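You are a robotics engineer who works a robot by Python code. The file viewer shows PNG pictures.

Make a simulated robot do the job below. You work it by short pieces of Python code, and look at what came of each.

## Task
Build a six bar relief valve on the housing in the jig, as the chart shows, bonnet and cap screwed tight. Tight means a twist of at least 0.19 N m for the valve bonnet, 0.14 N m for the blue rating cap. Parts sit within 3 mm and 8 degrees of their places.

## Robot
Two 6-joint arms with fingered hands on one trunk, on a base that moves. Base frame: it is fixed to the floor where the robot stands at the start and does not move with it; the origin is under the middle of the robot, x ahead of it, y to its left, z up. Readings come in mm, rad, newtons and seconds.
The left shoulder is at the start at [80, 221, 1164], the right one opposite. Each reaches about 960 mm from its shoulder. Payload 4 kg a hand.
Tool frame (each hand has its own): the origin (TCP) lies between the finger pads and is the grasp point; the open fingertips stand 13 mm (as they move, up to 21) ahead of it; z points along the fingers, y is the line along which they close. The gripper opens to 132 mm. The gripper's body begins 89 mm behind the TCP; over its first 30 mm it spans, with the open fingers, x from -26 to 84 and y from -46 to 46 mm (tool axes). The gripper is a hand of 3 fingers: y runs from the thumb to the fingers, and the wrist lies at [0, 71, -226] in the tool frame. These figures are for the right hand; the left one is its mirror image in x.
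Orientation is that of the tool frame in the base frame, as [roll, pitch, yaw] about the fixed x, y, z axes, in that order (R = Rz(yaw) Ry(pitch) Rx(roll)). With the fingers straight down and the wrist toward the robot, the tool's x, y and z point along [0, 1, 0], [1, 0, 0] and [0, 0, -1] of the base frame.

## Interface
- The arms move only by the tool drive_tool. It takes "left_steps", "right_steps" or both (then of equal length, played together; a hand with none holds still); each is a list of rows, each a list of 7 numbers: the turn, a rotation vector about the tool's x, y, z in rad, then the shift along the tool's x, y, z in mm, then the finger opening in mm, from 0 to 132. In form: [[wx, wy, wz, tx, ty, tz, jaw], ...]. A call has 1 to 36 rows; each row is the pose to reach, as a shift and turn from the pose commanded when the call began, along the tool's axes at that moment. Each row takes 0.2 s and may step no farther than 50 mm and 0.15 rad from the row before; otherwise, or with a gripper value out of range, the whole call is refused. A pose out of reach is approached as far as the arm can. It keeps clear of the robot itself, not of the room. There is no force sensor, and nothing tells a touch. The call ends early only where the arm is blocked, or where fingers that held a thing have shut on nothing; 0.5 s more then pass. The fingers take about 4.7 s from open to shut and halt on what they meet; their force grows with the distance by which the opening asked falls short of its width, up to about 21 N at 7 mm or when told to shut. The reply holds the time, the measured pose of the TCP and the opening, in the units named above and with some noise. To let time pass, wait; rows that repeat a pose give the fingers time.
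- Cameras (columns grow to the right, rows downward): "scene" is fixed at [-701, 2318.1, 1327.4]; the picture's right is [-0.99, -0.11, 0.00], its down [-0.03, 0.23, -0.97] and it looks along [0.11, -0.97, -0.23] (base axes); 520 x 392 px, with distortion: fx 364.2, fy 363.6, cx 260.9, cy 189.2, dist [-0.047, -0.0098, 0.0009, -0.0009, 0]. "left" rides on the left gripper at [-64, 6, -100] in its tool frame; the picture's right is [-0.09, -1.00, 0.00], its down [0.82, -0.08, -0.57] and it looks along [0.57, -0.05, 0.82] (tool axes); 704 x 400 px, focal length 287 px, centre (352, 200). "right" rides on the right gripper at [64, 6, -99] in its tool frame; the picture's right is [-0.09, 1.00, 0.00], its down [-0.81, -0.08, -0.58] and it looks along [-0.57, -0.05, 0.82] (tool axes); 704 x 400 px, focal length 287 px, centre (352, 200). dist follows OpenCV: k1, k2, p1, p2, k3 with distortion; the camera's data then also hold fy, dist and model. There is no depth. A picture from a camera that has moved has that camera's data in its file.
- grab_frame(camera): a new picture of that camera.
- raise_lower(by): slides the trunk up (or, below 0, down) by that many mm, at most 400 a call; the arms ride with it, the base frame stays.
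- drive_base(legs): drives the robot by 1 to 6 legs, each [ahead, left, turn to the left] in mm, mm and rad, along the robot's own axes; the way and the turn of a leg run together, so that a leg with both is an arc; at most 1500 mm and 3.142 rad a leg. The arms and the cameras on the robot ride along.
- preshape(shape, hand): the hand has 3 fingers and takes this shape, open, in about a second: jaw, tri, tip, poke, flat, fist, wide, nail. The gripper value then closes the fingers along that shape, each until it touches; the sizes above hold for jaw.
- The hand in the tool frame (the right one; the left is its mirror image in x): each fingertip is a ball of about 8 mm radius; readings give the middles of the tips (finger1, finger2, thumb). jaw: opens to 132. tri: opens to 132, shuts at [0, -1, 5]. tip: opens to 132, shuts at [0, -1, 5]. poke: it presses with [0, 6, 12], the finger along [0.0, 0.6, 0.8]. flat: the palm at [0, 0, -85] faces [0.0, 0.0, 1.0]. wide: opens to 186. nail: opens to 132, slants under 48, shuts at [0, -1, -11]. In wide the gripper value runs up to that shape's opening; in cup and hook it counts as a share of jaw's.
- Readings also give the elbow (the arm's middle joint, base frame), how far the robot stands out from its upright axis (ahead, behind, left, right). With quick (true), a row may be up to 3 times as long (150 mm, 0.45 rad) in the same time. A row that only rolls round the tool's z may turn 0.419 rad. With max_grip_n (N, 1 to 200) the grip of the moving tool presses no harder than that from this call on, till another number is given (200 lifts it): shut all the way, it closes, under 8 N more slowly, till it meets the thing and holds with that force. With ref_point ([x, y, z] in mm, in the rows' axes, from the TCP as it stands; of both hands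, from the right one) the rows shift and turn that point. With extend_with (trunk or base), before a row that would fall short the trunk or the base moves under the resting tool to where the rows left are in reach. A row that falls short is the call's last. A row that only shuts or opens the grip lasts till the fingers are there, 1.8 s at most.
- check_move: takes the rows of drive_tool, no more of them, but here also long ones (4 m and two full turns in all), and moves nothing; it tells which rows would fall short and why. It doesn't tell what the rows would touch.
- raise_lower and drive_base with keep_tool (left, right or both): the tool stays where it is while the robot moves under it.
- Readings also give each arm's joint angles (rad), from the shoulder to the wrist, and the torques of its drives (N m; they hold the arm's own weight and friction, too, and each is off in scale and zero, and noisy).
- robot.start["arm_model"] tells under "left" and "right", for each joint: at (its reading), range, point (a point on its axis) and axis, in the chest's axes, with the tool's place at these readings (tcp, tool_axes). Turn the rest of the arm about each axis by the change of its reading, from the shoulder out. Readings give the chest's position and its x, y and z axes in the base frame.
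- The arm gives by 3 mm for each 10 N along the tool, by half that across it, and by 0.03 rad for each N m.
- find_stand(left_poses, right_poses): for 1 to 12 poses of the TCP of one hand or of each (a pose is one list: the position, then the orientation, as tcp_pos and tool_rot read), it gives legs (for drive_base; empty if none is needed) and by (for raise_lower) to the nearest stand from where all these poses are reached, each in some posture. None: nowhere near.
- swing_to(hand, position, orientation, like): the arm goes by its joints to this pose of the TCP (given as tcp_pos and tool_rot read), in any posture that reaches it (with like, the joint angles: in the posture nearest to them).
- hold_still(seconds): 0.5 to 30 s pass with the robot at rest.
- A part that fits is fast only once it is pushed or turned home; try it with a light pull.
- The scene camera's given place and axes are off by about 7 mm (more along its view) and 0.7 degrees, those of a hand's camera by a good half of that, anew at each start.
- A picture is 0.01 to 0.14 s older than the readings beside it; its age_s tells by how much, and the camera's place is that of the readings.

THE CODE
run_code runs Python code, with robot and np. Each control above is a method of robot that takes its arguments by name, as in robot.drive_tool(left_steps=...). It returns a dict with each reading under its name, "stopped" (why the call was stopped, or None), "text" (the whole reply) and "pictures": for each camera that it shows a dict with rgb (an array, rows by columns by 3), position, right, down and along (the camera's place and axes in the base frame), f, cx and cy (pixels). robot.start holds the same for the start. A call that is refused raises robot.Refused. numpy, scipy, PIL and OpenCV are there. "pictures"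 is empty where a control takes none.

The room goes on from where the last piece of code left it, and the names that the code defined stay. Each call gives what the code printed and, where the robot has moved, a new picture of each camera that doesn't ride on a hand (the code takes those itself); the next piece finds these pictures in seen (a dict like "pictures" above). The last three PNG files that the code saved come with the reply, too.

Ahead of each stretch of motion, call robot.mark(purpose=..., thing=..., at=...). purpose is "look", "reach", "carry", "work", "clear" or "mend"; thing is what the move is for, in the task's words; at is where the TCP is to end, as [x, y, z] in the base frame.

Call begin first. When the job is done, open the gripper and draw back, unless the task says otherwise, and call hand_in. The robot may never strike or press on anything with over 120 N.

Request:
begin()

```text
The code runs in /workdir/runs/start0.
time_s: 0.0
left_tcp_pos: [532.1, 685.0, 773.6]
left_tool_rot: [2.777, -0.354, 1.636]
left_gripper_width: 131.9
left_shape: jaw
left_fingertips: [[-12.1, 74.5, 4.8], [12.5, 74.0, 4.0], [0.2, -75.6, 4.4]]
left_joint angles: [0.716, 0.649, 0.0, 1.354, -0.531, -2.012, -0.82]
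left_joint torques: [0.56, 19.44, -2.05, 10.4, -0.24, -0.01, 0.04]
left_elbow: [273.4, 387.4, 886.9]
right_tcp_pos: [208.7, -267.4, 1289.9]
right_tool_rot: [3.141, 0.001, 1.57]
right_gripper_width: 131.9
right_shape: jaw
right_fingertips: [[12.0, 74.0, 4.9], [-12.2, 73.7, 4.5], [0.1, -75.4, 4.1]]
right_joint angles: [0.237, 1.611, 0.0, 2.164, 0.157, 1.824, -0.145]
right_joint torques: [-1.57, 14.02, -0.27, -1.73, 0.2, -0.41, 0.1]
right_elbow: [440.9, -313.0, 1216.1]
trunk travel left (down, up): [-416.0, 424.0]
robot x, y, heading: [-2.0, -1.6, -0.0]
stands out: [616.0, 290.0, 705.0, 370.0]
chest position: [3.9, 0.4, 1163.8]
chest axes: [[1.0, 0.0, -0.0028], [0.0, 1.0, -0.0008], [0.0028, 0.0008, 1.0]]
at 0 s; pictures: scene
```

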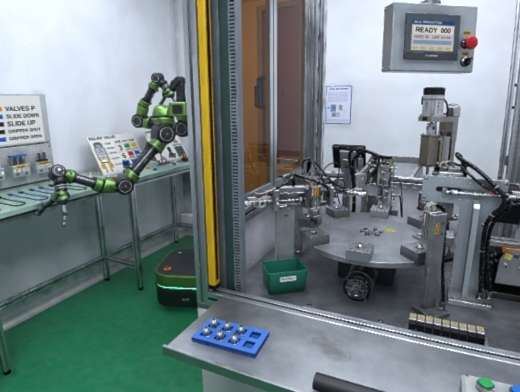

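```python
from PIL import Image
import cv2, json
print(robot.start.keys())
print(robot.start['arm_model'])
def save(p,name,scale=1):
    im=Image.fromarray(np.asarray(p['rgb']).astype(np.uint8))
    if scale!=1: im=im.resize((int(im.width*scale),int(im.height*scale)),Image.LANCZOS)
    im.save(name)
P={}
for c in ['scene','left','right']:
    r=robot.grab_frame(camera=c)
    p=r['pictures'][c];P[c]=p
    print({k:v for k,v in p.items() if k!='rgb'})
    save(p,c+'.png',3 if c=='scene' else 2)
print(r['text'])
```

```text
dict_keys(['stopped', 'text', 'time_s', 'left_tcp_pos', 'left_tool_rot', 'left_gripper_width', 'left_shape', 'left_fingertips', 'left_joint angles', 'left_joint torques', 'left_elbow', 'right_tcp_pos', 'right_tool_rot', 'right_gripper_width', 'right_shape', 'right_fingertips', 'right_joint angles', 'right_joint torques', 'right_elbow', 'trunk travel left (down, up)', 'robot x, y, heading', 'stands out', 'chest position', 'chest axes', 'pictures', 'arm_model'])
{'left': {'at': [0.71541, 0.64961, 0.0, 1.35385, -0.52988, -2.01236, -0.81978], 'range': [[-1.8675, 1.8675], [-1.15192, 2.16421], [0.0, 0.0], [0.03491, 2.56563], [-2.86234, 2.86234], [-2.00713, 2.00713], [-3.00197, 3.00197]], 'point': [[76.5, 219.9, 104.1], [76.7, 219.9, 0.5], [128.4, 264.6, -88.9], [271.5, 388.8, -274.4], [358.5, 464.4, -262.7], [517.6, 602.8, -164.6], [493.6, 624.2, -226.8]], 'axis': [[-0.0028, -0.0008, 1.0], [0.656, -0.7548, 0.0013], [0.0, 0.0, 0.0], [0.656, -0.7548, 0.0013], [-0.6841, -0.5952, -0.4217], [0.7273, -0.512, -0.4572], [0.3432, -0.3055, 0.8882]], 'slides': [False, False, False, False, False, False, False], 'tcp': [527.8, 685.3, -386.0], 'tool_axes': [[-0.0618, 0.9362, 0.346], [0.9386, -0.0634, 0.3392], [0.3395, 0.3457, -0.8748]]}, 'right': {'at': [0.23754, 1.61164,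 0.0, 2.16334, 0.15621, 1.82317, -0.14434], 'range': [[-1.8675, 1.8675], [-1.15192, 2.16421], [0.0, 0.0], [0.03491, 2.56563], [-2.86234, 2.86234], [-2.00713, 2.00713], [-3.00197, 3.00197]], 'point': [[76.5, -221.8, 103.8], [76.7, -221.7, 0.2], [186.0, -248.2, 5.1], [439.3, -309.5, 54.3], [405.7, -301.6, 164.9], [271.4, -269.3, 352.0], [226.7, -269.3, 298.2]], 'axis': [[0.0028, 0.0008, -1.0], [-0.2353, -0.9719, -0.0014], [0.0, 0.0, 0.0], [-0.2353, -0.9719, -0.0014], [-0.5775, 0.1386, 0.8045], [-0.1107, -0.9897, 0.091], [-0.639, 0.0007, -0.7692]], 'slides': [False, False, False, False, False, False, False], 'tcp': [201.8, -269.1, 126.1], 'tool_axes': [[0.0001, 1.0, 0.0009], [1.0, -0.0001, 0.0049], [0.0049, 0.0009, -1.0]]}}
{'position': array([-701. , 2318.1, 1327.4]), 'right': array([-0.994 , -0.1098,  0.    ]), 'down': array([-0.0251,  0.2274, -0.9735]), 'along': array([ 0.1069, -0.9676, -0.2288]), 'f': 364.2, 'cx': 260.9, 'cy': 189.2, 'fy': 363.6, 'dist': array([-0.047 , -0.0098,  0.0009, -0.0009,  0.    ]), 'model': 'radial', 'age_s': 0.03}
{'position': array([507.9, 591.6, 840.6]), 'right': array([-0.9309, -0.0256, -0.3644]), 'down': array([-0.313 ,  0.57  ,  0.7597]), 'along': array([ 0.1881,  0.8212, -0.5386]), 'f': 286.7, 'cx': 352.0, 'cy': 200.0, 'age_s': 0.018}
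{'position': array([ 215.9, -203. , 1387.4]), 'right': array([ 9.957e-01, -9.300e-02, -5.000e-04]), 'down': array([-0.0758, -0.8147,  0.575 ]), 'along': array([-0.0538, -0.5725, -0.8182]), 'f': 286.7, 'cx': 352.0, 'cy': 200.0, 'age_s': 0.038}
taken
at 0 s; pictures: scene.png, left.png, right.png
```

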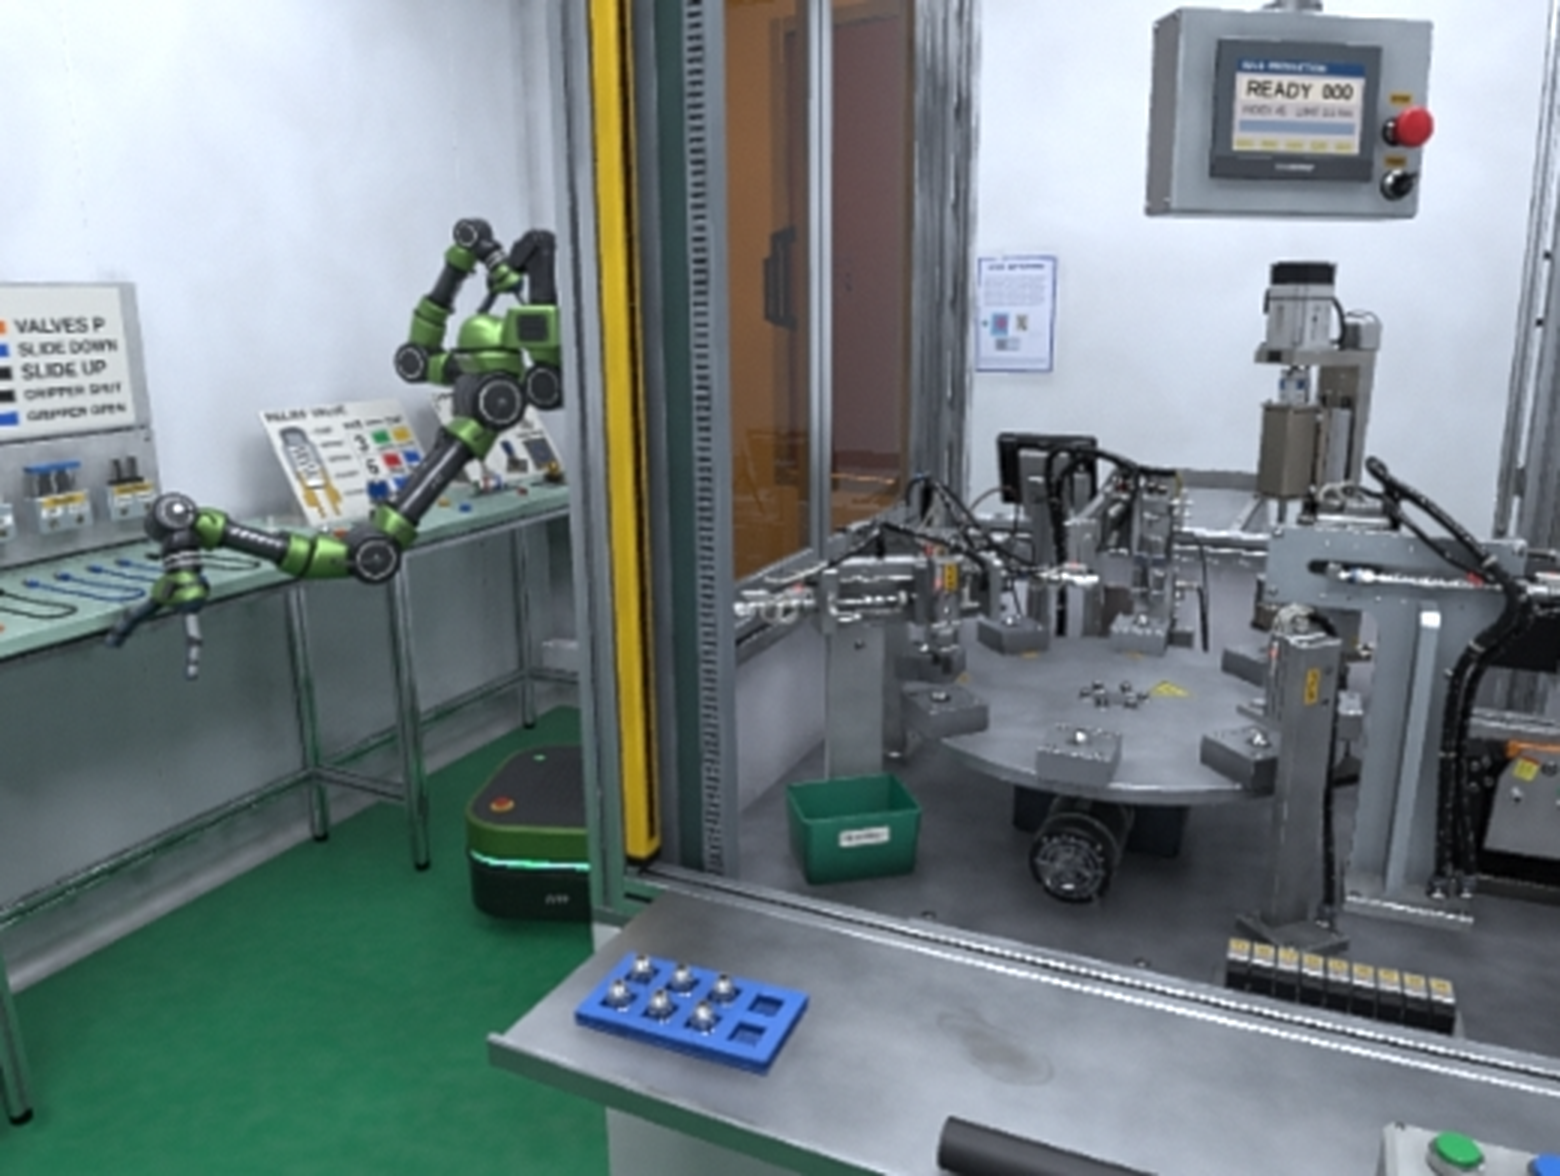

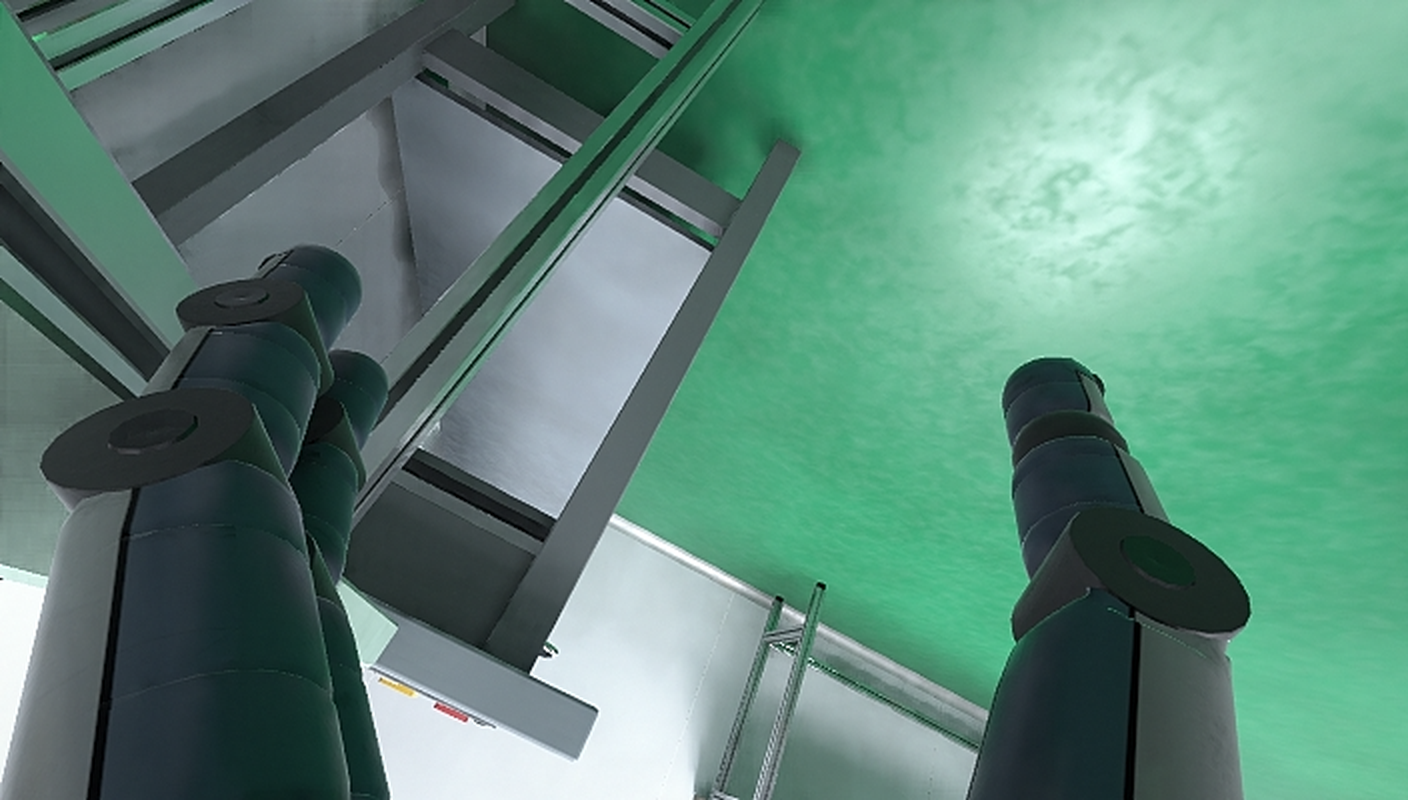

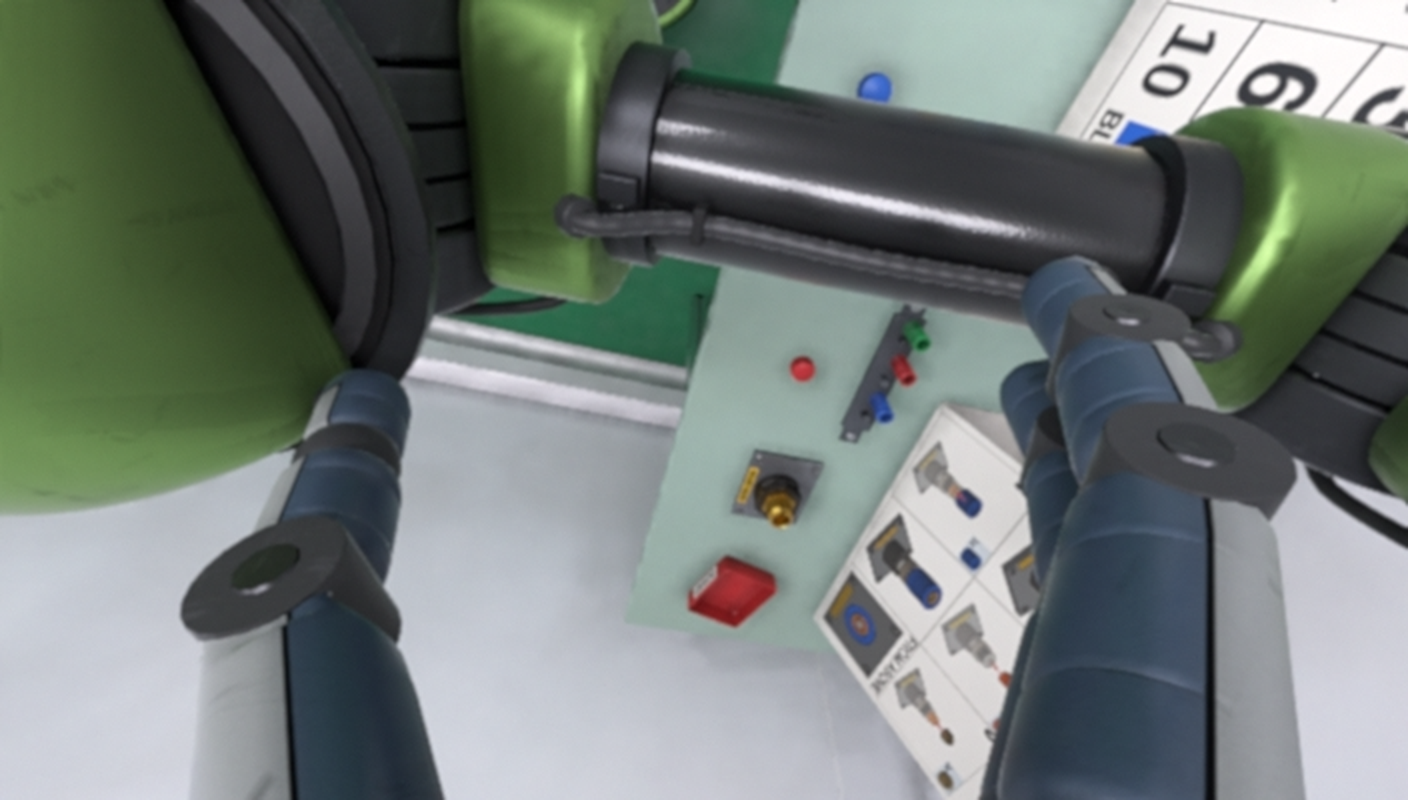

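```python
from scipy.spatial.transform import Rotation as Rot
def crop(p,box,name,scale=4,rot=0):
    im=Image.fromarray(np.asarray(p['rgb']).astype(np.uint8)).crop(box)
    im=im.resize((int(im.width*scale),int(im.height*scale)),Image.BICUBIC)
    if rot: im=im.rotate(rot,expand=True)
    im.save(name)
def ray(p,u,v):
    x=(u-p['cx'])/p['f'];y=(v-p['cy'])/p.get('fy',p['f'])
    if 'dist' in p:
        K=np.array([[p['f'],0,p['cx']],[0,p['fy'],p['cy']],[0,0,1]])
        x,y=cv2.undistortPoints(np.array([[[u,v]]],float),K,np.array(p['dist']))[0,0]
    d=x*np.array(p['right'])+y*np.array(p['down'])+np.array(p['along'])
    return np.array(p['position']),d/np.linalg.norm(d)
def onz(p,u,v,z):
    o,d=ray(p,u,v);return o+d*(z-o[2])/d[2]
def proj(p,X):
    X=np.array(X,float)-p['position']
    z=X@p['along'];x=X@p['right']/z;y=X@p['down']/z
    if 'dist' in p:
        k1,k2,p1,p2,k3=p['dist'];r2=x*x+y*y;s=1+k1*r2+k2*r2*r2
        x,y=x*s+2*p1*x*y+p2*(r2+2*x*x),y*s+p1*(r2+2*y*y)+2*p2*x*y
    return np.array([p['cx']+p['f']*x,p['cy']+p.get('fy',p['f'])*y]).T
def tri(obs):
    A=np.zeros((3,3));b=np.zeros(3)
    for p,u,v in obs:
        o,d=ray(p,u,v);M=np.eye(3)-np.outer(d,d);A+=M;b+=M@o
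    X=np.linalg.solve(A,b)
    return X,[np.round(proj(p,X)-[u,v],1) for p,u,v in obs]
np.set_printoptions(precision=3,suppress=True,linewidth=160)
def avg(cam,n=6):
    ps=[robot.grab_frame(camera=cam)['pictures'][cam] for i in range(n)]
    p=dict(ps[0]);p['rgb']=np.mean([q['rgb'] for q in ps],0).round().astype(np.uint8)
    for k in ['position','right','down','along']: p[k]=np.mean([q[k] for q in ps],0)
    return p
S0=avg('scene',8);R0=avg('right',6)
crop(S0,(70,115,200,205),'a.png',10)
crop(R0,(290,0,640,400),'b.png',3,90)
print(tri([(S0,466/3,508/3),(R0,875/2,88/2)]))
print(tri([(S0,523/3,492/3),(R0,802/2,369/2)]))
```

```text
(array([ 367.594, -272.751,  846.397]), [array([2.2, 0.3]), array([ 9.9, -4.6])])
(array([ 309.971, -539.842,  849.384]), [array([ 2.4, -0.3]), array([ 8.2, -3.7])])
at 0 s; pictures: a.png, b.png
```

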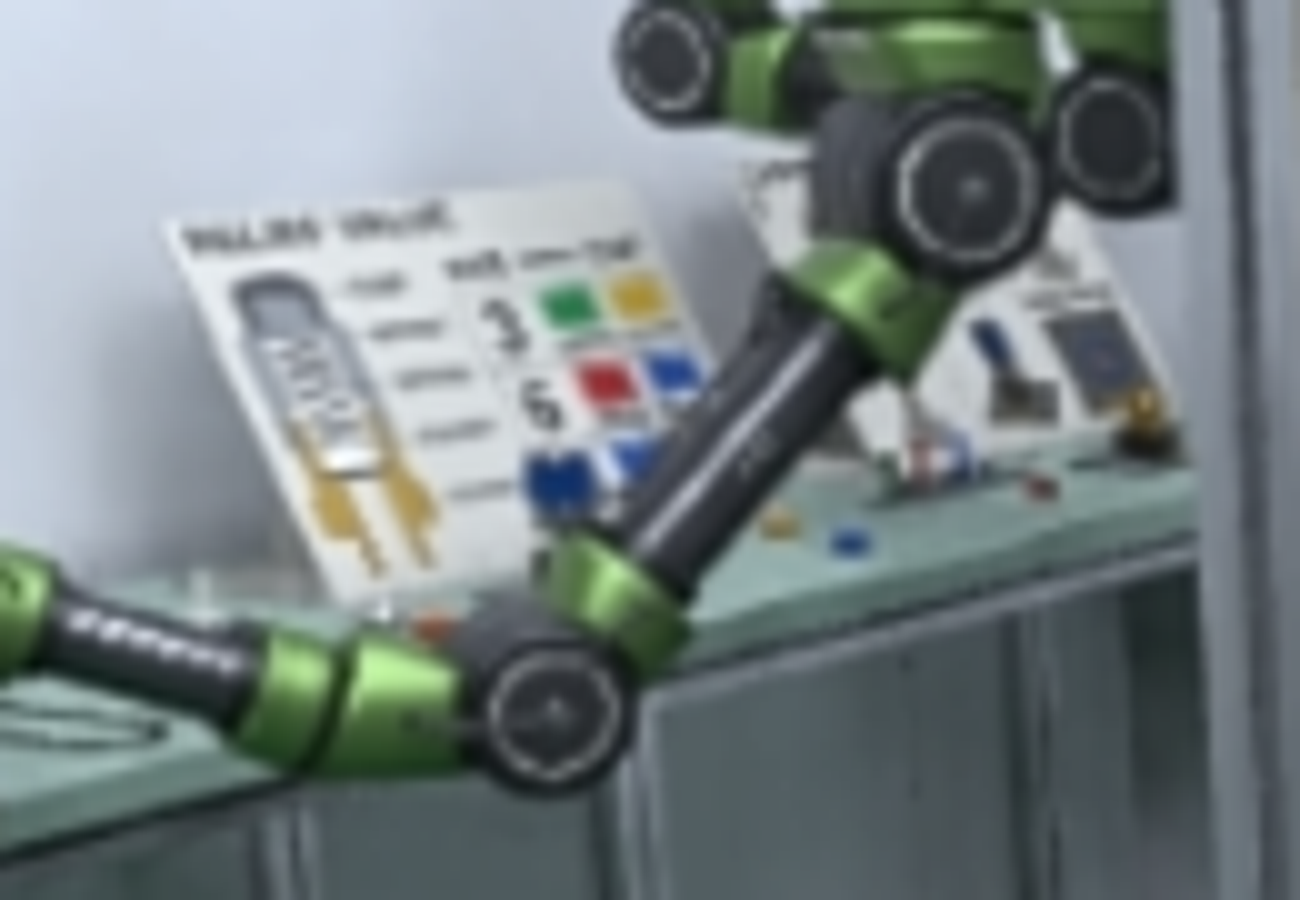

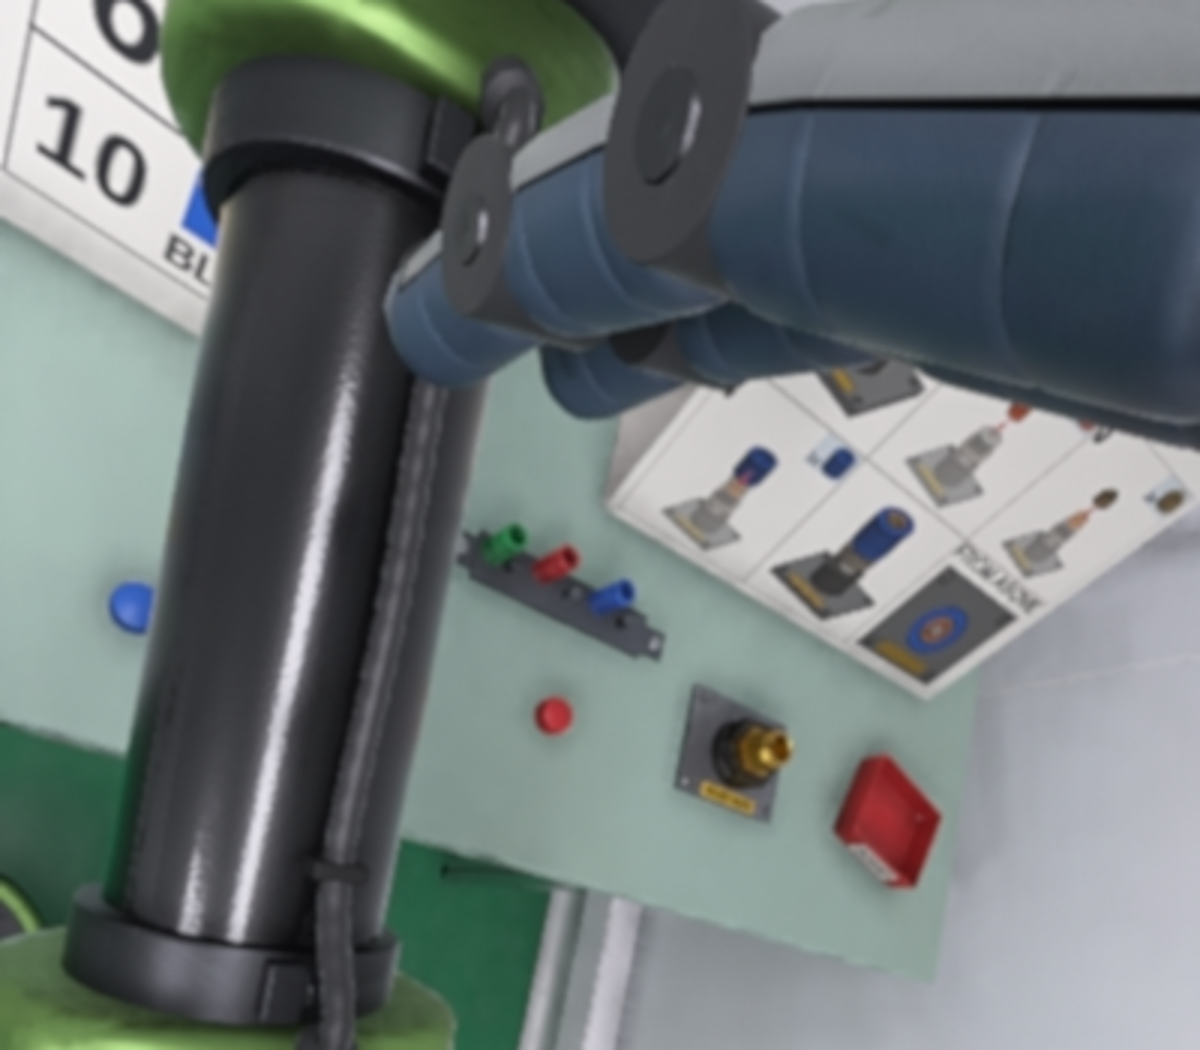

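```python
for z in (800,830):
  print(z)
  for n,(u,v) in dict(edge0=(800,0),edge1=(722,265),corner=(628,622),backc=(822,650),bluecap=(875,88),redcap=(802,369),jig=(778,488),rack0=(912,315),rack1=(850,436),tray=(730,590),ch2a=(945,405),ch2b=(815,617),ch1=(1135,0),ch1b=(1060,130)).items():
    print(n,onz(R0,u/2,v/2,z).round())
  for n,(u,v) in dict(e0=(0,660),e1=(565,495),ch1l=(310,528),red=(340,535),bl=(466,510),yel=(444,503),blu=(380,505),jig=(555,482),wh=(325,535)).items():
    print('S',n,onz(S0,u/3,v/3,z).round())
```

```text
800
edge0 [ 296. -213.  800.]
edge1 [ 213. -439.  800.]
corner [    4. -1067.   800.]
backc [  338. -1183.   800.]
bluecap [ 364. -284.  800.]
redcap [ 299. -579.  800.]
jig [ 267. -774.  800.]
rack0 [ 423. -519.  800.]
rack1 [ 362. -689.  800.]
tray [ 184. -995.  800.]
ch2a [ 479. -650.  800.]
ch2b [  324. -1082.   800.]
ch1 [ 576. -239.  800.]
ch1b [ 540. -336.  800.]
S e0 [708. 857. 800.]
S e1 [ 287. -775.  800.]
S ch1l [ 779. -218.  800.]
S red [ 657. -142.  800.]
S bl [ 482. -504.  800.]
S yel [ 589. -606.  800.]
S blu [ 757. -557.  800.]
S jig [  395. -1017.   800.]
S wh [ 694. -138.  800.]
830
edge0 [ 292. -212.  830.]
edge1 [ 213. -427.  830.]
corner [   15. -1023.   830.]
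backc [  332. -1133.   830.]
bluecap [ 356. -280.  830.]
redcap [ 295. -560.  830.]
jig [ 264. -745.  830.]
rack0 [ 412. -502.  830.]
rack1 [ 355. -664.  830.]
tray [ 186. -955.  830.]
ch2a [ 465. -627.  830.]
ch2b [  318. -1037.   830.]
ch1 [ 558. -237.  830.]
ch1b [ 523. -329.  830.]
S e0 [628. 941. 830.]
S e1 [ 231. -599.  830.]
S ch1l [695. -74. 830.]
S red [580.  -2. 830.]
S bl [ 415. -343.  830.]
S yel [ 516. -440.  830.]
S blu [ 674. -393.  830.]
S jig [ 333. -828.  830.]
S wh [615.   2. 830.]
at 0 s; pictures: none, as the robot has not moved
```

```python
from scipy.optimize import least_squares
AM=robot.start['arm_model']
last=robot.start
def fk(hand,q,pts=False):
    m=AM[hand];R=np.eye(3);t=np.zeros(3);PP=[]
    for i in range(7):
        a=np.array(m['axis'][i]);p=np.array(m['point'][i])
        PP.append(R@p+t)
        if np.linalg.norm(a)<.5: continue
        Ri=Rot.from_rotvec(a/np.linalg.norm(a)*(q[i]-m['at'][i])).as_matrix()
        t=t+R@(p-Ri@p);R=R@Ri
    C=np.array(last['chest axes']).T;c=np.array(last['chest position'])
    pos=C@(R@np.array(m['tcp'])+t)+c;Rt=C@R@np.array(m['tool_axes']).T
    if pts: return pos,Rt,np.array([C@p+c for p in PP])
    return pos,Rt
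IDX=[0,1,3,4,5,6]
def ik(hand,pos,R,q0,dz=0):
    rg=np.array(AM[hand]['range'])[IDX]
    def full(x):
        q=np.zeros(7);q[IDX]=x;return q
    def f(x):
        p,Rt=fk(hand,full(x))
        return np.r_[p+[0,0,dz]-pos,300*Rot.from_matrix(Rt@R.T).as_rotvec()]
    x0=np.clip(np.array(q0)[IDX],rg[:,0]+1e-3,rg[:,1]-1e-3)
    s=least_squares(f,x0,bounds=(rg[:,0],rg[:,1]))
    return full(s.x),np.linalg.norm(s.fun)
def rpy2R(r): return Rot.from_euler('xyz',r).as_matrix()
def R2rpy(R): return Rot.from_matrix(R).as_euler('xyz')
def Rdown(yaw): return rpy2R([np.pi,0,yaw])
q0=np.array(last['right_joint angles'])
print(fk('right',q0))
# path to look pose
q=q0.copy()
for s in np.linspace(0,1,8):
    pos=np.array([208.7,-267.4,1290])*(1-s)+s*np.array([400,-150,1130])
    q,e=ik('right',pos,Rdown(1.57+s*1.24),q);print(pos.round(),q,round(e,1))
ql=q.copy()
for dz in (0,150):
  print('jig',dz)
  q=ql.copy()
  for s in np.linspace(0,1,8):
    q,e=ik('right',np.array([400,-150,1130])*(1-s)+s*np.array([264,-745,930]),Rdown(2.81),q,dz)
  qj=q.copy()
  for sg in (1,-1):
    q=qj.copy()
    for k in range(0,12):
        y=2.81+sg*k*0.35
        q,e=ik('right',np.array([264,-745,930]),Rdown(y),q,dz);print(round(y,2),q,round(e,1),fk('right',q,True)[2][3].round()+[0,0,dz])
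        if e>5:break
```

```text
(array([ 206.271, -268.652, 1289.257]), array([[-0.002,  1.   ,  0.003],
       [ 1.   ,  0.002, -0.   ],
       [-0.   ,  0.003, -1.   ]]))
[ 209. -267. 1290.] [ 0.228  1.608  0.     2.158  0.15   1.829 -0.137] 0.0
[ 236. -251. 1267.] [ 0.075  1.522  0.     2.184  0.169  1.891 -0.141] 0.0
[ 263. -234. 1244.] [-0.048  1.433  0.     2.198  0.211  1.969 -0.154] 0.0
[ 291. -217. 1221.] [-0.167  1.358  0.     2.224  0.269  2.007 -0.158] 15.2
[ 318. -200. 1199.] [-0.289  1.296  0.     2.262  0.343  2.007 -0.147] 43.0
[ 345. -184. 1176.] [-0.402  1.235  0.     2.294  0.436  2.007 -0.126] 70.8
[ 373. -167. 1153.] [-0.506  1.172  0.     2.318  0.551  2.007 -0.094] 97.6
[ 400. -150. 1130.] [-0.595  1.099  0.     2.33   0.692  2.007 -0.046] 122.4
jig 0
2.81 [1.146 0.698 0.    1.817 2.652 1.924 0.443] 0.0 [ 192. -467.  901.]
3.16 [1.172 0.675 0.    1.866 2.862 1.868 0.212] 8.1 [ 183. -464.  895.]
2.81 [1.146 0.698 0.    1.817 2.652 1.924 0.443] 0.0 [ 192. -467.  901.]
2.46 [1.118 0.731 0.    1.737 2.44  2.007 0.675] 3.2 [ 203. -472.  910.]
2.11 [1.105 0.743 0.    1.627 2.286 2.007 0.926] 43.6 [ 207. -473.  913.]
jig 150
2.81 [1.146 0.452 0.    1.72  2.684 1.619 0.602] 0.0 [ 162. -402.  993.]
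3.16 [1.166 0.422 0.    1.767 2.862 1.529 0.311] 10.8 [ 155. -394.  987.]
2.81 [1.146 0.452 0.    1.72  2.684 1.619 0.602] 0.0 [ 162. -402.  993.]
2.46 [1.118 0.5   0.    1.641 2.507 1.756 0.889] 0.0 [ 174. -413. 1003.]
2.11 [1.107 0.558 0.    1.541 2.39  1.923 1.161] 0.0 [ 184. -427. 1016.]
1.76 [1.12  0.608 0.    1.407 2.356 2.007 1.446] 28.9 [ 187. -442. 1028.]
at 0 s; pictures: none, as the robot has not moved
```

```python
import time
def fk_fast_factory(hand):
    m=AM[hand];ax=[np.array(a)/max(np.linalg.norm(a),1e-9) for a in m['axis']];pt=[np.array(p) for p in m['point']]
    Ks=[np.array([[0,-a[2],a[1]],[a[2],0,-a[0]],[-a[1],a[0],0]]) for a in ax];K2=[K@K for K in Ks]
    at=m['at'];tcp=np.array(m['tcp']);TA=np.array(m['tool_axes']).T;I=np.eye(3)
    def f(q):
        R=I;t=np.zeros(3);PP=[];AA=[]
        for i in range(7):
            PP.append(R@pt[i]+t);AA.append(R@ax[i])
            if i==2: continue
            d=q[i]-at[i];Ri=I+np.sin(d)*Ks[i]+(1-np.cos(d))*K2[i]
            t=t+R@(pt[i]-Ri@pt[i]);R=R@Ri
        return R@tcp+t,R@TA,np.array(PP),np.array(AA)
    return f
FK={h:fk_fast_factory(h) for h in AM}
def ikc(hand,pos,R,q0,it=40):
    # in chest frame
    rg=np.array(AM[hand]['range']);q=np.array(q0,float)
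    for k in range(it):
        p,Rt,PP,AA=FK[hand](q)
        e=np.r_[pos-p,300*cv2.Rodrigues(R@Rt.T)[0][:,0]]
        if np.linalg.norm(e)<0.3: break
        J=np.vstack([np.cross(AA,p-PP).T,300*AA.T])
        dq=J.T@np.linalg.solve(J@J.T+100*np.eye(6),e)
        dq*=min(1,0.5/np.abs(dq).max())
        q=np.clip(q+dq,rg[:,0],rg[:,1])
    return q,np.linalg.norm(e)
def ik(hand,pos,R,q0,dz=0,chest=None):
    C=np.array(last['chest axes']).T;c=np.array(last['chest position'])+[0,0,dz]
    if chest is not None:
        c=np.array(chest[:3]);C=rpy2R([0,0,chest[3]])
    return ikc(hand,C.T@(np.array(pos)-c),C.T@R,q0)
def ikall(hand,pos,R,dz=0,chest=None):
    out=[]
    for j5 in (-2.2,-0.8,0.8,2.2):
        for j6 in (-1.2,1.2):
            for j7 in (-2,0,2):
                q,e=ik(hand,pos,R,[0.5,0.7,0,1.5,j5,j6,j7],dz,chest)
                if e<1 and not any(np.abs(q-o).max()<.05 for o in out): out.append(q)
    return out
t0=time.time()
for dz in (0,200,400):
    print('dz',dz)
    for y in np.arange(-3.14,3.1,0.52):
        print(round(y,2),[q.round(2) for q in ikall('right',[264,-745,930],Rdown(y),dz)])
print(time.time()-t0)
```

```text
dz 0
-3.14 [array([ 1.19,  0.68,  0.  ,  1.87, -0.25, -1.87, -2.92])]
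-2.62 []
-2.1 [array([ 1.33,  0.7 ,  0.  ,  1.81, -2.63,  1.93, -0.47]), array([ 1.33,  0.7 ,  0.  ,  1.81,  0.51, -1.93,  2.67])]
-1.58 []
-1.06 []
-0.54 []
-0.02 []
0.5 []
1.02 []
1.54 []
2.06 []
2.58 [array([ 1.13,  0.72,  0.  ,  1.77, -0.63, -1.98, -2.55]), array([1.13, 0.72, 0.  , 1.77, 2.51, 1.98, 0.59])]
dz 200
-3.14 [array([ 1.19,  0.37,  0.  ,  1.7 , -0.25, -1.41, -2.8 ])]
-2.62 [array([ 1.26,  0.36,  0.  ,  1.71,  0.14, -1.38,  2.95])]
-2.1 [array([ 1.33,  0.4 ,  0.  ,  1.64, -2.66,  1.52, -0.69]), array([ 1.33,  0.4 ,  0.  ,  1.64,  0.48, -1.52,  2.45])]
-1.58 [array([ 1.36,  0.48,  0.  ,  1.51, -2.45,  1.76, -1.13]), array([ 1.36,  0.48,  0.  ,  1.51,  0.69, -1.76,  2.01])]
-1.06 []
-0.54 []
-0.02 []
0.5 []
1.02 []
1.54 []
2.06 [array([ 1.11,  0.52,  0.  ,  1.45, -0.73, -1.86, -1.85]), array([1.11, 0.52, 0.  , 1.45, 2.41, 1.86, 1.29])]
2.58 [array([ 1.13,  0.43,  0.  ,  1.6 , -0.57, -1.6 , -2.28]), array([1.13, 0.43, 0.  , 1.6 , 2.57, 1.6 , 0.86])]
dz 400
-3.14 [array([ 1.19,  0.31,  0.  ,  1.19, -0.32, -0.86, -2.63]), array([1.19, 0.31, 0.  , 1.19, 2.82, 0.86, 0.51])]
-2.62 [array([ 1.26,  0.3 ,  0.  ,  1.2 ,  0.19, -0.82,  2.85])]
-2.1 [array([ 1.33,  0.36,  0.  ,  1.12, -2.57,  1.02, -0.98]), array([ 1.33,  0.36,  0.  ,  1.12,  0.57, -1.02,  2.16])]
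-1.58 [array([ 1.36,  0.47,  0.  ,  0.95,  0.71, -1.31,  1.64]), array([ 1.36,  0.47,  0.  ,  0.95, -2.44,  1.31, -1.5 ])]
-1.06 [array([ 1.36,  0.63,  0.  ,  0.67,  0.66, -1.55,  1.17]), array([ 1.36,  0.63,  0.  ,  0.67, -2.48,  1.55, -1.97])]
-0.54 []
-0.02 []
0.5 []
1.02 []
1.54 [array([ 1.12,  0.71,  0.  ,  0.52, -0.61, -1.6 , -0.99]), array([1.12, 0.71, 0.  , 0.52, 2.53, 1.6 , 2.15])]
2.06 [array([ 1.11,  0.52,  0.  ,  0.86, -0.71, -1.41, -1.47]), array([1.11, 0.52, 0.  , 0.86, 2.43, 1.41, 1.68])]
2.58 [array([ 1.13,  0.39,  0.  ,  1.07, -0.64, -1.13, -1.95]), array([1.13, 0.39, 0.  , 1.07, 2.5 , 1.13, 1.19])]
5.194140434265137
at 0 s; pictures: none, as the robot has not moved
```

```python
L0=avg('left',3)
print('foot',onz(L0,790/2,145/2,0))
for uv in [(20,0),(130,180),(190,275),(345,580),(395,628),(0,158),(165,345),(370,665),(0,245),(0,285),(520,660)]:
    o,d=ray(L0,uv[0]/2,uv[1]/2);print(uv,d,[onz(L0,uv[0]/2,uv[1]/2,z).round() for z in (800,830)])
Rl=rpy2R(last['left_tool_rot']);pl=np.array(last['left_tcp_pos'])
for t in last['left_fingertips']: print(pl+Rl@t)
crop(S0,(0,150,110,260),'a.png',9)
for r in (350,400,450,480,510,540,570):
  for dz in (300,350,400):
    c=np.array([80,-221])+r*np.array([1,0]);ok=''
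    for y in np.arange(-3.0,3.01,0.25):
        q,e=ik('right',[c[0],c[1],930],Rdown(1.57+y),[0,0.6,0,1.0,0,-1.5,-y],dz)
        ok+='#' if e<1 else '.'
    print(r,dz,ok)
```

```text
foot [ 677.335 1100.664   -0.   ]
(20, 0) [ 0.889  0.266 -0.372] [array([605., 621., 800.]), array([533., 599., 830.])]
(130, 180) [ 0.846  0.429 -0.317] [array([616., 646., 800.]), array([536., 606., 830.])]
(190, 275) [ 0.802  0.529 -0.278] [array([625., 669., 800.]), array([539., 612., 830.])]
(345, 580) [ 0.551  0.832 -0.059] [array([ 887., 1165.,  800.]), array([607., 741., 830.])]
(395, 628) [ 0.47   0.882 -0.033] [array([1080., 1665.,  800.]), array([657., 872., 830.])]
(0, 158) [ 0.893  0.374 -0.251] [array([652., 652., 800.]), array([546., 607., 830.])]
(165, 345) [ 0.795  0.575 -0.195] [array([673., 711., 800.]), array([551., 623., 830.])]
(370, 665) [0.47  0.882 0.02 ] [array([ -453., -1211.,   800.]), array([257., 121., 830.])]
(0, 245) [ 0.881  0.435 -0.185] [array([702., 687., 800.]), array([558., 617., 830.])]
(0, 285) [ 0.873  0.463 -0.153] [array([740., 715., 800.]), array([569., 624., 830.])]
(520, 660) [ 0.302  0.951 -0.067] [array([ 689., 1164.,  800.]), array([555., 741., 830.])]
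[604.501 670.683 790.116]
[602.26  693.463 799.178]
[462.471 691.434 744.528]
350 300 #######...........#######
350 350 #######...........#######
350 400 ########.........########
400 300 #######...........#######
400 350 ########.........########
400 400 #########.......#########
450 300 #######...........#######
450 350 ########.........########
450 400 #########.......#########
480 300 #######...........#######
480 350 ########.........########
480 400 ##########.....##########
510 300 ########.........########
510 350 #########.......#########
510 400 #########################
540 300 ########.........########
540 350 ##########.....##########
540 400 ##########.....##########
570 300 #########.......#########
570 350 ##########.....##########
570 400 ########.........########
at 0 s; pictures: a.png
```

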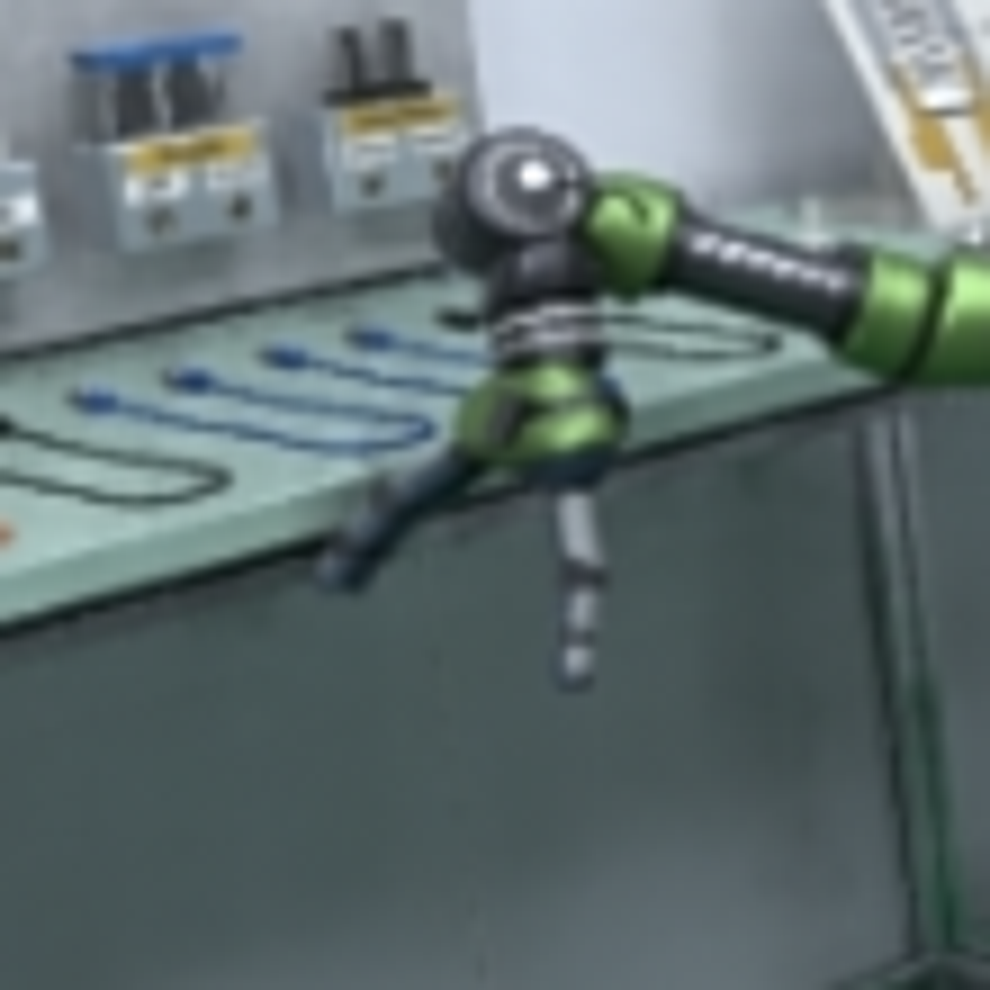

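```python
from scipy.spatial.transform import Slerp
from scipy.interpolate import PchipInterpolator
CMD={}
def upd(r):
    global last
    if 'right_tcp_pos' in r: last={**last,**r}
    return r
def meas(h): return np.array(last[h+'_tcp_pos'],float),rpy2R(last[h+'_tool_rot'])
def sync(h,jaw=None):
    p,R=meas(h);CMD[h]=[p,R,(CMD[h][2] if h in CMD else 132) if jaw is None else jaw]
sync('left');sync('right')
def state(h):
    print(h,'tcp',last[h+'_tcp_pos'],'rot',last[h+'_tool_rot'],'w',last[h+'_gripper_width'],'q',last[h+'_joint angles'],'t',last['time_s'],'stopped',last['stopped'])
def path(h,wps,v=40,w=0.12,n=None,ease=True):
    p0,R0_,j0=CMD[h]
    Ps=[p0];Rs=[R0_];Js=[j0]
    for p,R,j in wps:
        Ps.append(Ps[-1] if p is None else np.array(p,float));Rs.append(Rs[-1] if R is None else R);Js.append(Js[-1] if j is None else j)
    T=[0]
    for i in range(1,len(Ps)):
        T.append(T[-1]+max(np.linalg.norm(Ps[i]-Ps[i-1])/v,Rot.from_matrix(Rs[i]@Rs[i-1].T).magnitude()/w,1e-3))
    N=n or max(1,int(np.ceil(T[-1]-1e-6))+(1 if ease and T[-1]>2 else 0))
    st=np.ones(N)
    if ease and N>3: st[0]=st[-1]=0.5
    ts=np.clip(np.cumsum(st)/st.sum()*T[-1],0,T[-1])
    sl=Slerp(T,Rot.from_matrix(np.array(Rs)));Ps=np.array(Ps)
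    return [(np.array([np.interp(t,T,Ps[:,k]) for k in range(3)]),sl(t).as_matrix(),float(np.interp(t,T,Js))) for t in ts]
def rows(h,poses):
    p0,R0_,_=CMD[h]
    return [[*map(float,Rot.from_matrix(R0_.T@R).as_rotvec()),*map(float,R0_.T@(p-p0)),float(j)] for p,R,j in poses]
def sim(h,poses,verbose=False):
    q=np.array(last[h+'_joint angles']);worst=0
    for p,R,j in poses:
        q2,e=ik(h,p,R,q);worst=max(worst,e)
        if verbose: print(p.round(),q2.round(2),round(e,1))
        q=q2
    return round(worst,1),q.round(2)
def run(left=None,right=None,**kw):
    a={}
    if left: a['left_steps']=rows('left',left)
    if right: a['right_steps']=rows('right',right)
    r=upd(robot.drive_tool(**a,**kw))
    for h,ps in (('left',left),('right',right)):
        if ps:
            CMD[h]=list(ps[-1]);state(h)
            p,R=meas(h);print('  err',(p-CMD[h][0]).round(1),Rot.from_matrix(R@CMD[h][1].T).as_rotvec().round(3))
            if r['stopped']: print(r['text']);sync(h)
    return r
def go(h,wps,v=40,w=0.12,n=None,ease=True,**kw):
    return run(**{h:path(h,wps,v,w,n,ease)},**kw)
tgt=CMD['left'][0]+[-70,15,0]
ps=path('left',[(tgt,None,None)]);print(sim('left',ps,True))
print(robot.check_move(left_steps=rows('left',ps))['text'])
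```

```text
[497. 692. 774.] [ 0.76  0.59  0.    1.44 -0.54 -2.01 -0.88] 5.6
[462. 700. 774.] [ 0.82  0.54  0.    1.53 -0.54 -2.01 -0.95] 8.0
(np.float64(8.0), array([ 0.82,  0.54,  0.  ,  1.53, -0.54, -2.01, -0.95]))
left hand would fall short: row 1, 2 (row 1: joint 5 at its end (1 is at the shoulder); short by 12.0 mm and 0.0 rad; the last pose is in reach with the trunk moved by 50.0 mm; with extend_with the robot looks for a place from which the rows are in reach)
left fingertips at the last pose, as now bent (base frame): [[533.0, 687.0, 791.0], [532.0, 709.0, 799.0], [392.0, 707.0, 746.0]]
at 0 s; pictures: scene
```

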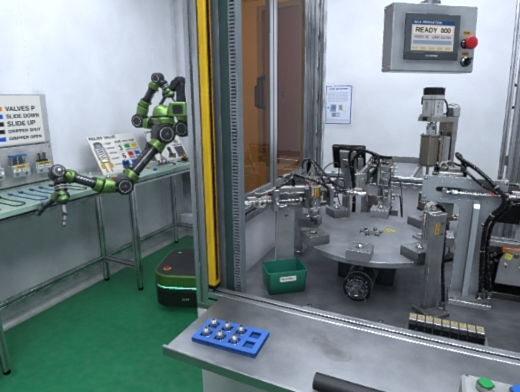

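```python
def jpath(h,q1,n,jaw=None):
    q0=np.array(last[h+'_joint angles']);p0,R0_=fk(h,q0);out=[]
    for s in np.linspace(0,1,n+1)[1:]:
        p,R=fk(h,q0+(np.array(q1)-q0)*s)
        out.append((p+CMD[h][0]-p0,Rot.from_matrix(R@R0_.T@CMD[h][1]).as_matrix(),CMD[h][2] if jaw is None else jaw))
    return out
q=np.array(last['left_joint angles'])
ps=jpath('left',q+[0.07,-0.06,0,0.1,-0.05,0.1,-0.25],3)
for p,R,j in ps: print(p,R2rpy(R))
print(robot.check_move(left_steps=rows('left',ps))['text'])
for pos in ([420,150,1100],[400,100,1080]):
  for yaw in (-0.33,-0.7):
    print(pos,yaw,ikall('left',pos,Rdown(yaw),400))
for pos in ([300,-550,1100],[330,-450,1100]):
  for yaw in (2.81,2.4):
    print(pos,yaw,ikall('right',pos,Rdown(yaw),400))
```

```text
[520.465 693.348 774.101] [ 2.788 -0.37   1.574]
[507.881 701.241 774.763] [ 2.804 -0.387  1.51 ]
[494.364 708.678 775.573] [ 2.826 -0.404  1.444]
every row is in reach
left fingertips at the last pose, as now bent (base frame): [[563.0, 682.0, 789.0], [565.0, 704.0, 798.0], [425.0, 729.0, 752.0]]
[420, 150, 1100] -0.33 []
[420, 150, 1100] -0.7 [array([-0.401, -0.09 ,  0.   ,  2.186, -0.682, -1.793, -2.131]), array([-0.401, -0.09 ,  0.   ,  2.186,  2.46 ,  1.793,  1.012])]
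[400, 100, 1080] -0.33 []
[400, 100, 1080] -0.7 [array([-0.568, -0.097,  0.   ,  2.13 , -0.722, -1.84 , -1.973]), array([-0.568, -0.097,  0.   ,  2.13 ,  2.419,  1.84 ,  1.169])]
[300, -550, 1100] 2.81 [array([ 0.824,  0.008,  0.   ,  2.081, -0.607, -1.686, -2.262]), array([0.824, 0.008, 0.   , 2.08 , 2.535, 1.686, 0.88 ])]
[300, -550, 1100] 2.4 [array([ 0.803,  0.078,  0.   ,  1.999, -0.75 , -1.914, -1.955]), array([0.803, 0.078, 0.   , 1.999, 2.392, 1.914, 1.187])]
[330, -450, 1100] 2.81 [array([ 0.536, -0.096,  0.   ,  2.191, -0.713, -1.845, -2.065]), array([ 0.536, -0.096,  0.   ,  2.191,  2.429,  1.845,  1.077])]
[330, -450, 1100] 2.4 []
at 0 s; pictures: scene
```

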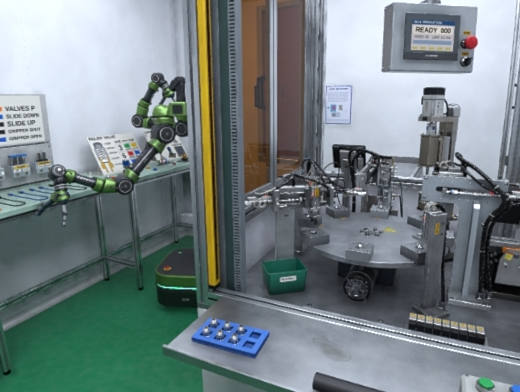

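```python
ps=jpath('left',q+1.4*np.array([0.07,-0.06,0,0.1,-0.05,0.1,-0.25]),3)
robot.mark(purpose='clear',thing='bench edge',at=ps[-1][0].tolist())
r=run(left=ps)
if not r['stopped']:
    robot.mark(purpose='reach',thing='valve parts on the bench (trunk to working height)',at=(ps[-1][0]+[0,0,400]).tolist())
    r=upd(robot.raise_lower(by=400));print(r['text']);sync('left');sync('right')
L1=avg('left',3);R1=avg('right',4);save(L1,'a.png',2);save(R1,'b.png',2)
```

```text
left tcp [476.6, 717.7, 779.5] rot [2.864, -0.42, 1.359] w 131.9 q [0.813, 0.565, 0.0, 1.499, -0.602, -1.876, -1.175] t 1.9 stopped None
  err [-0.3  0.7  2.8] [-0.001  0.003 -0.003]
time_s: 7.2
left_tcp_pos: [476.5, 719.0, 1178.3]
left_tool_rot: [2.864, -0.42, 1.359]
left_gripper_width: 131.9
left_shape: jaw
left_fingertips: [[-12.1, 74.5, 4.8], [12.5, 74.0, 4.0], [0.2, -75.6, 4.4]]
left_joint angles: [0.815, 0.564, 0.0, 1.501, -0.602, -1.876, -1.176]
left_joint torques: [0.59, 17.63, -1.67, 11.3, -0.3, 0.11, -0.06]
left_elbow: [241.0, 388.7, 1265.3]
right_tcp_pos: [209.7, -267.6, 1687.8]
right_tool_rot: [-3.141, 0.003, 1.57]
right_gripper_width: 131.9
right_shape: jaw
right_fingertips: [[12.0, 74.0, 4.9], [-12.2, 73.7, 4.5], [0.1, -75.4, 4.1]]
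right_joint angles: [0.236, 1.609, 0.0, 2.166, 0.157, 1.82, -0.143]
right_joint torques: [-0.89, 14.58, -0.33, -1.8, 0.33, -0.48, 0.04]
right_elbow: [442.2, -308.7, 1614.5]
trunk travel left (down, up): [-816.0, 24.0]
robot x, y, heading: [-2.0, -1.6, -0.0]
stands out: [560.0, 290.0, 757.0, 370.0]
chest position: [4.2, 1.4, 1563.2]
chest axes: [[1.0, 0.0, -0.0027], [0.0, 1.0, -0.0008], [0.0027, 0.0008, 1.0]]
at 7 s; pictures: scene, a.png, b.png
```

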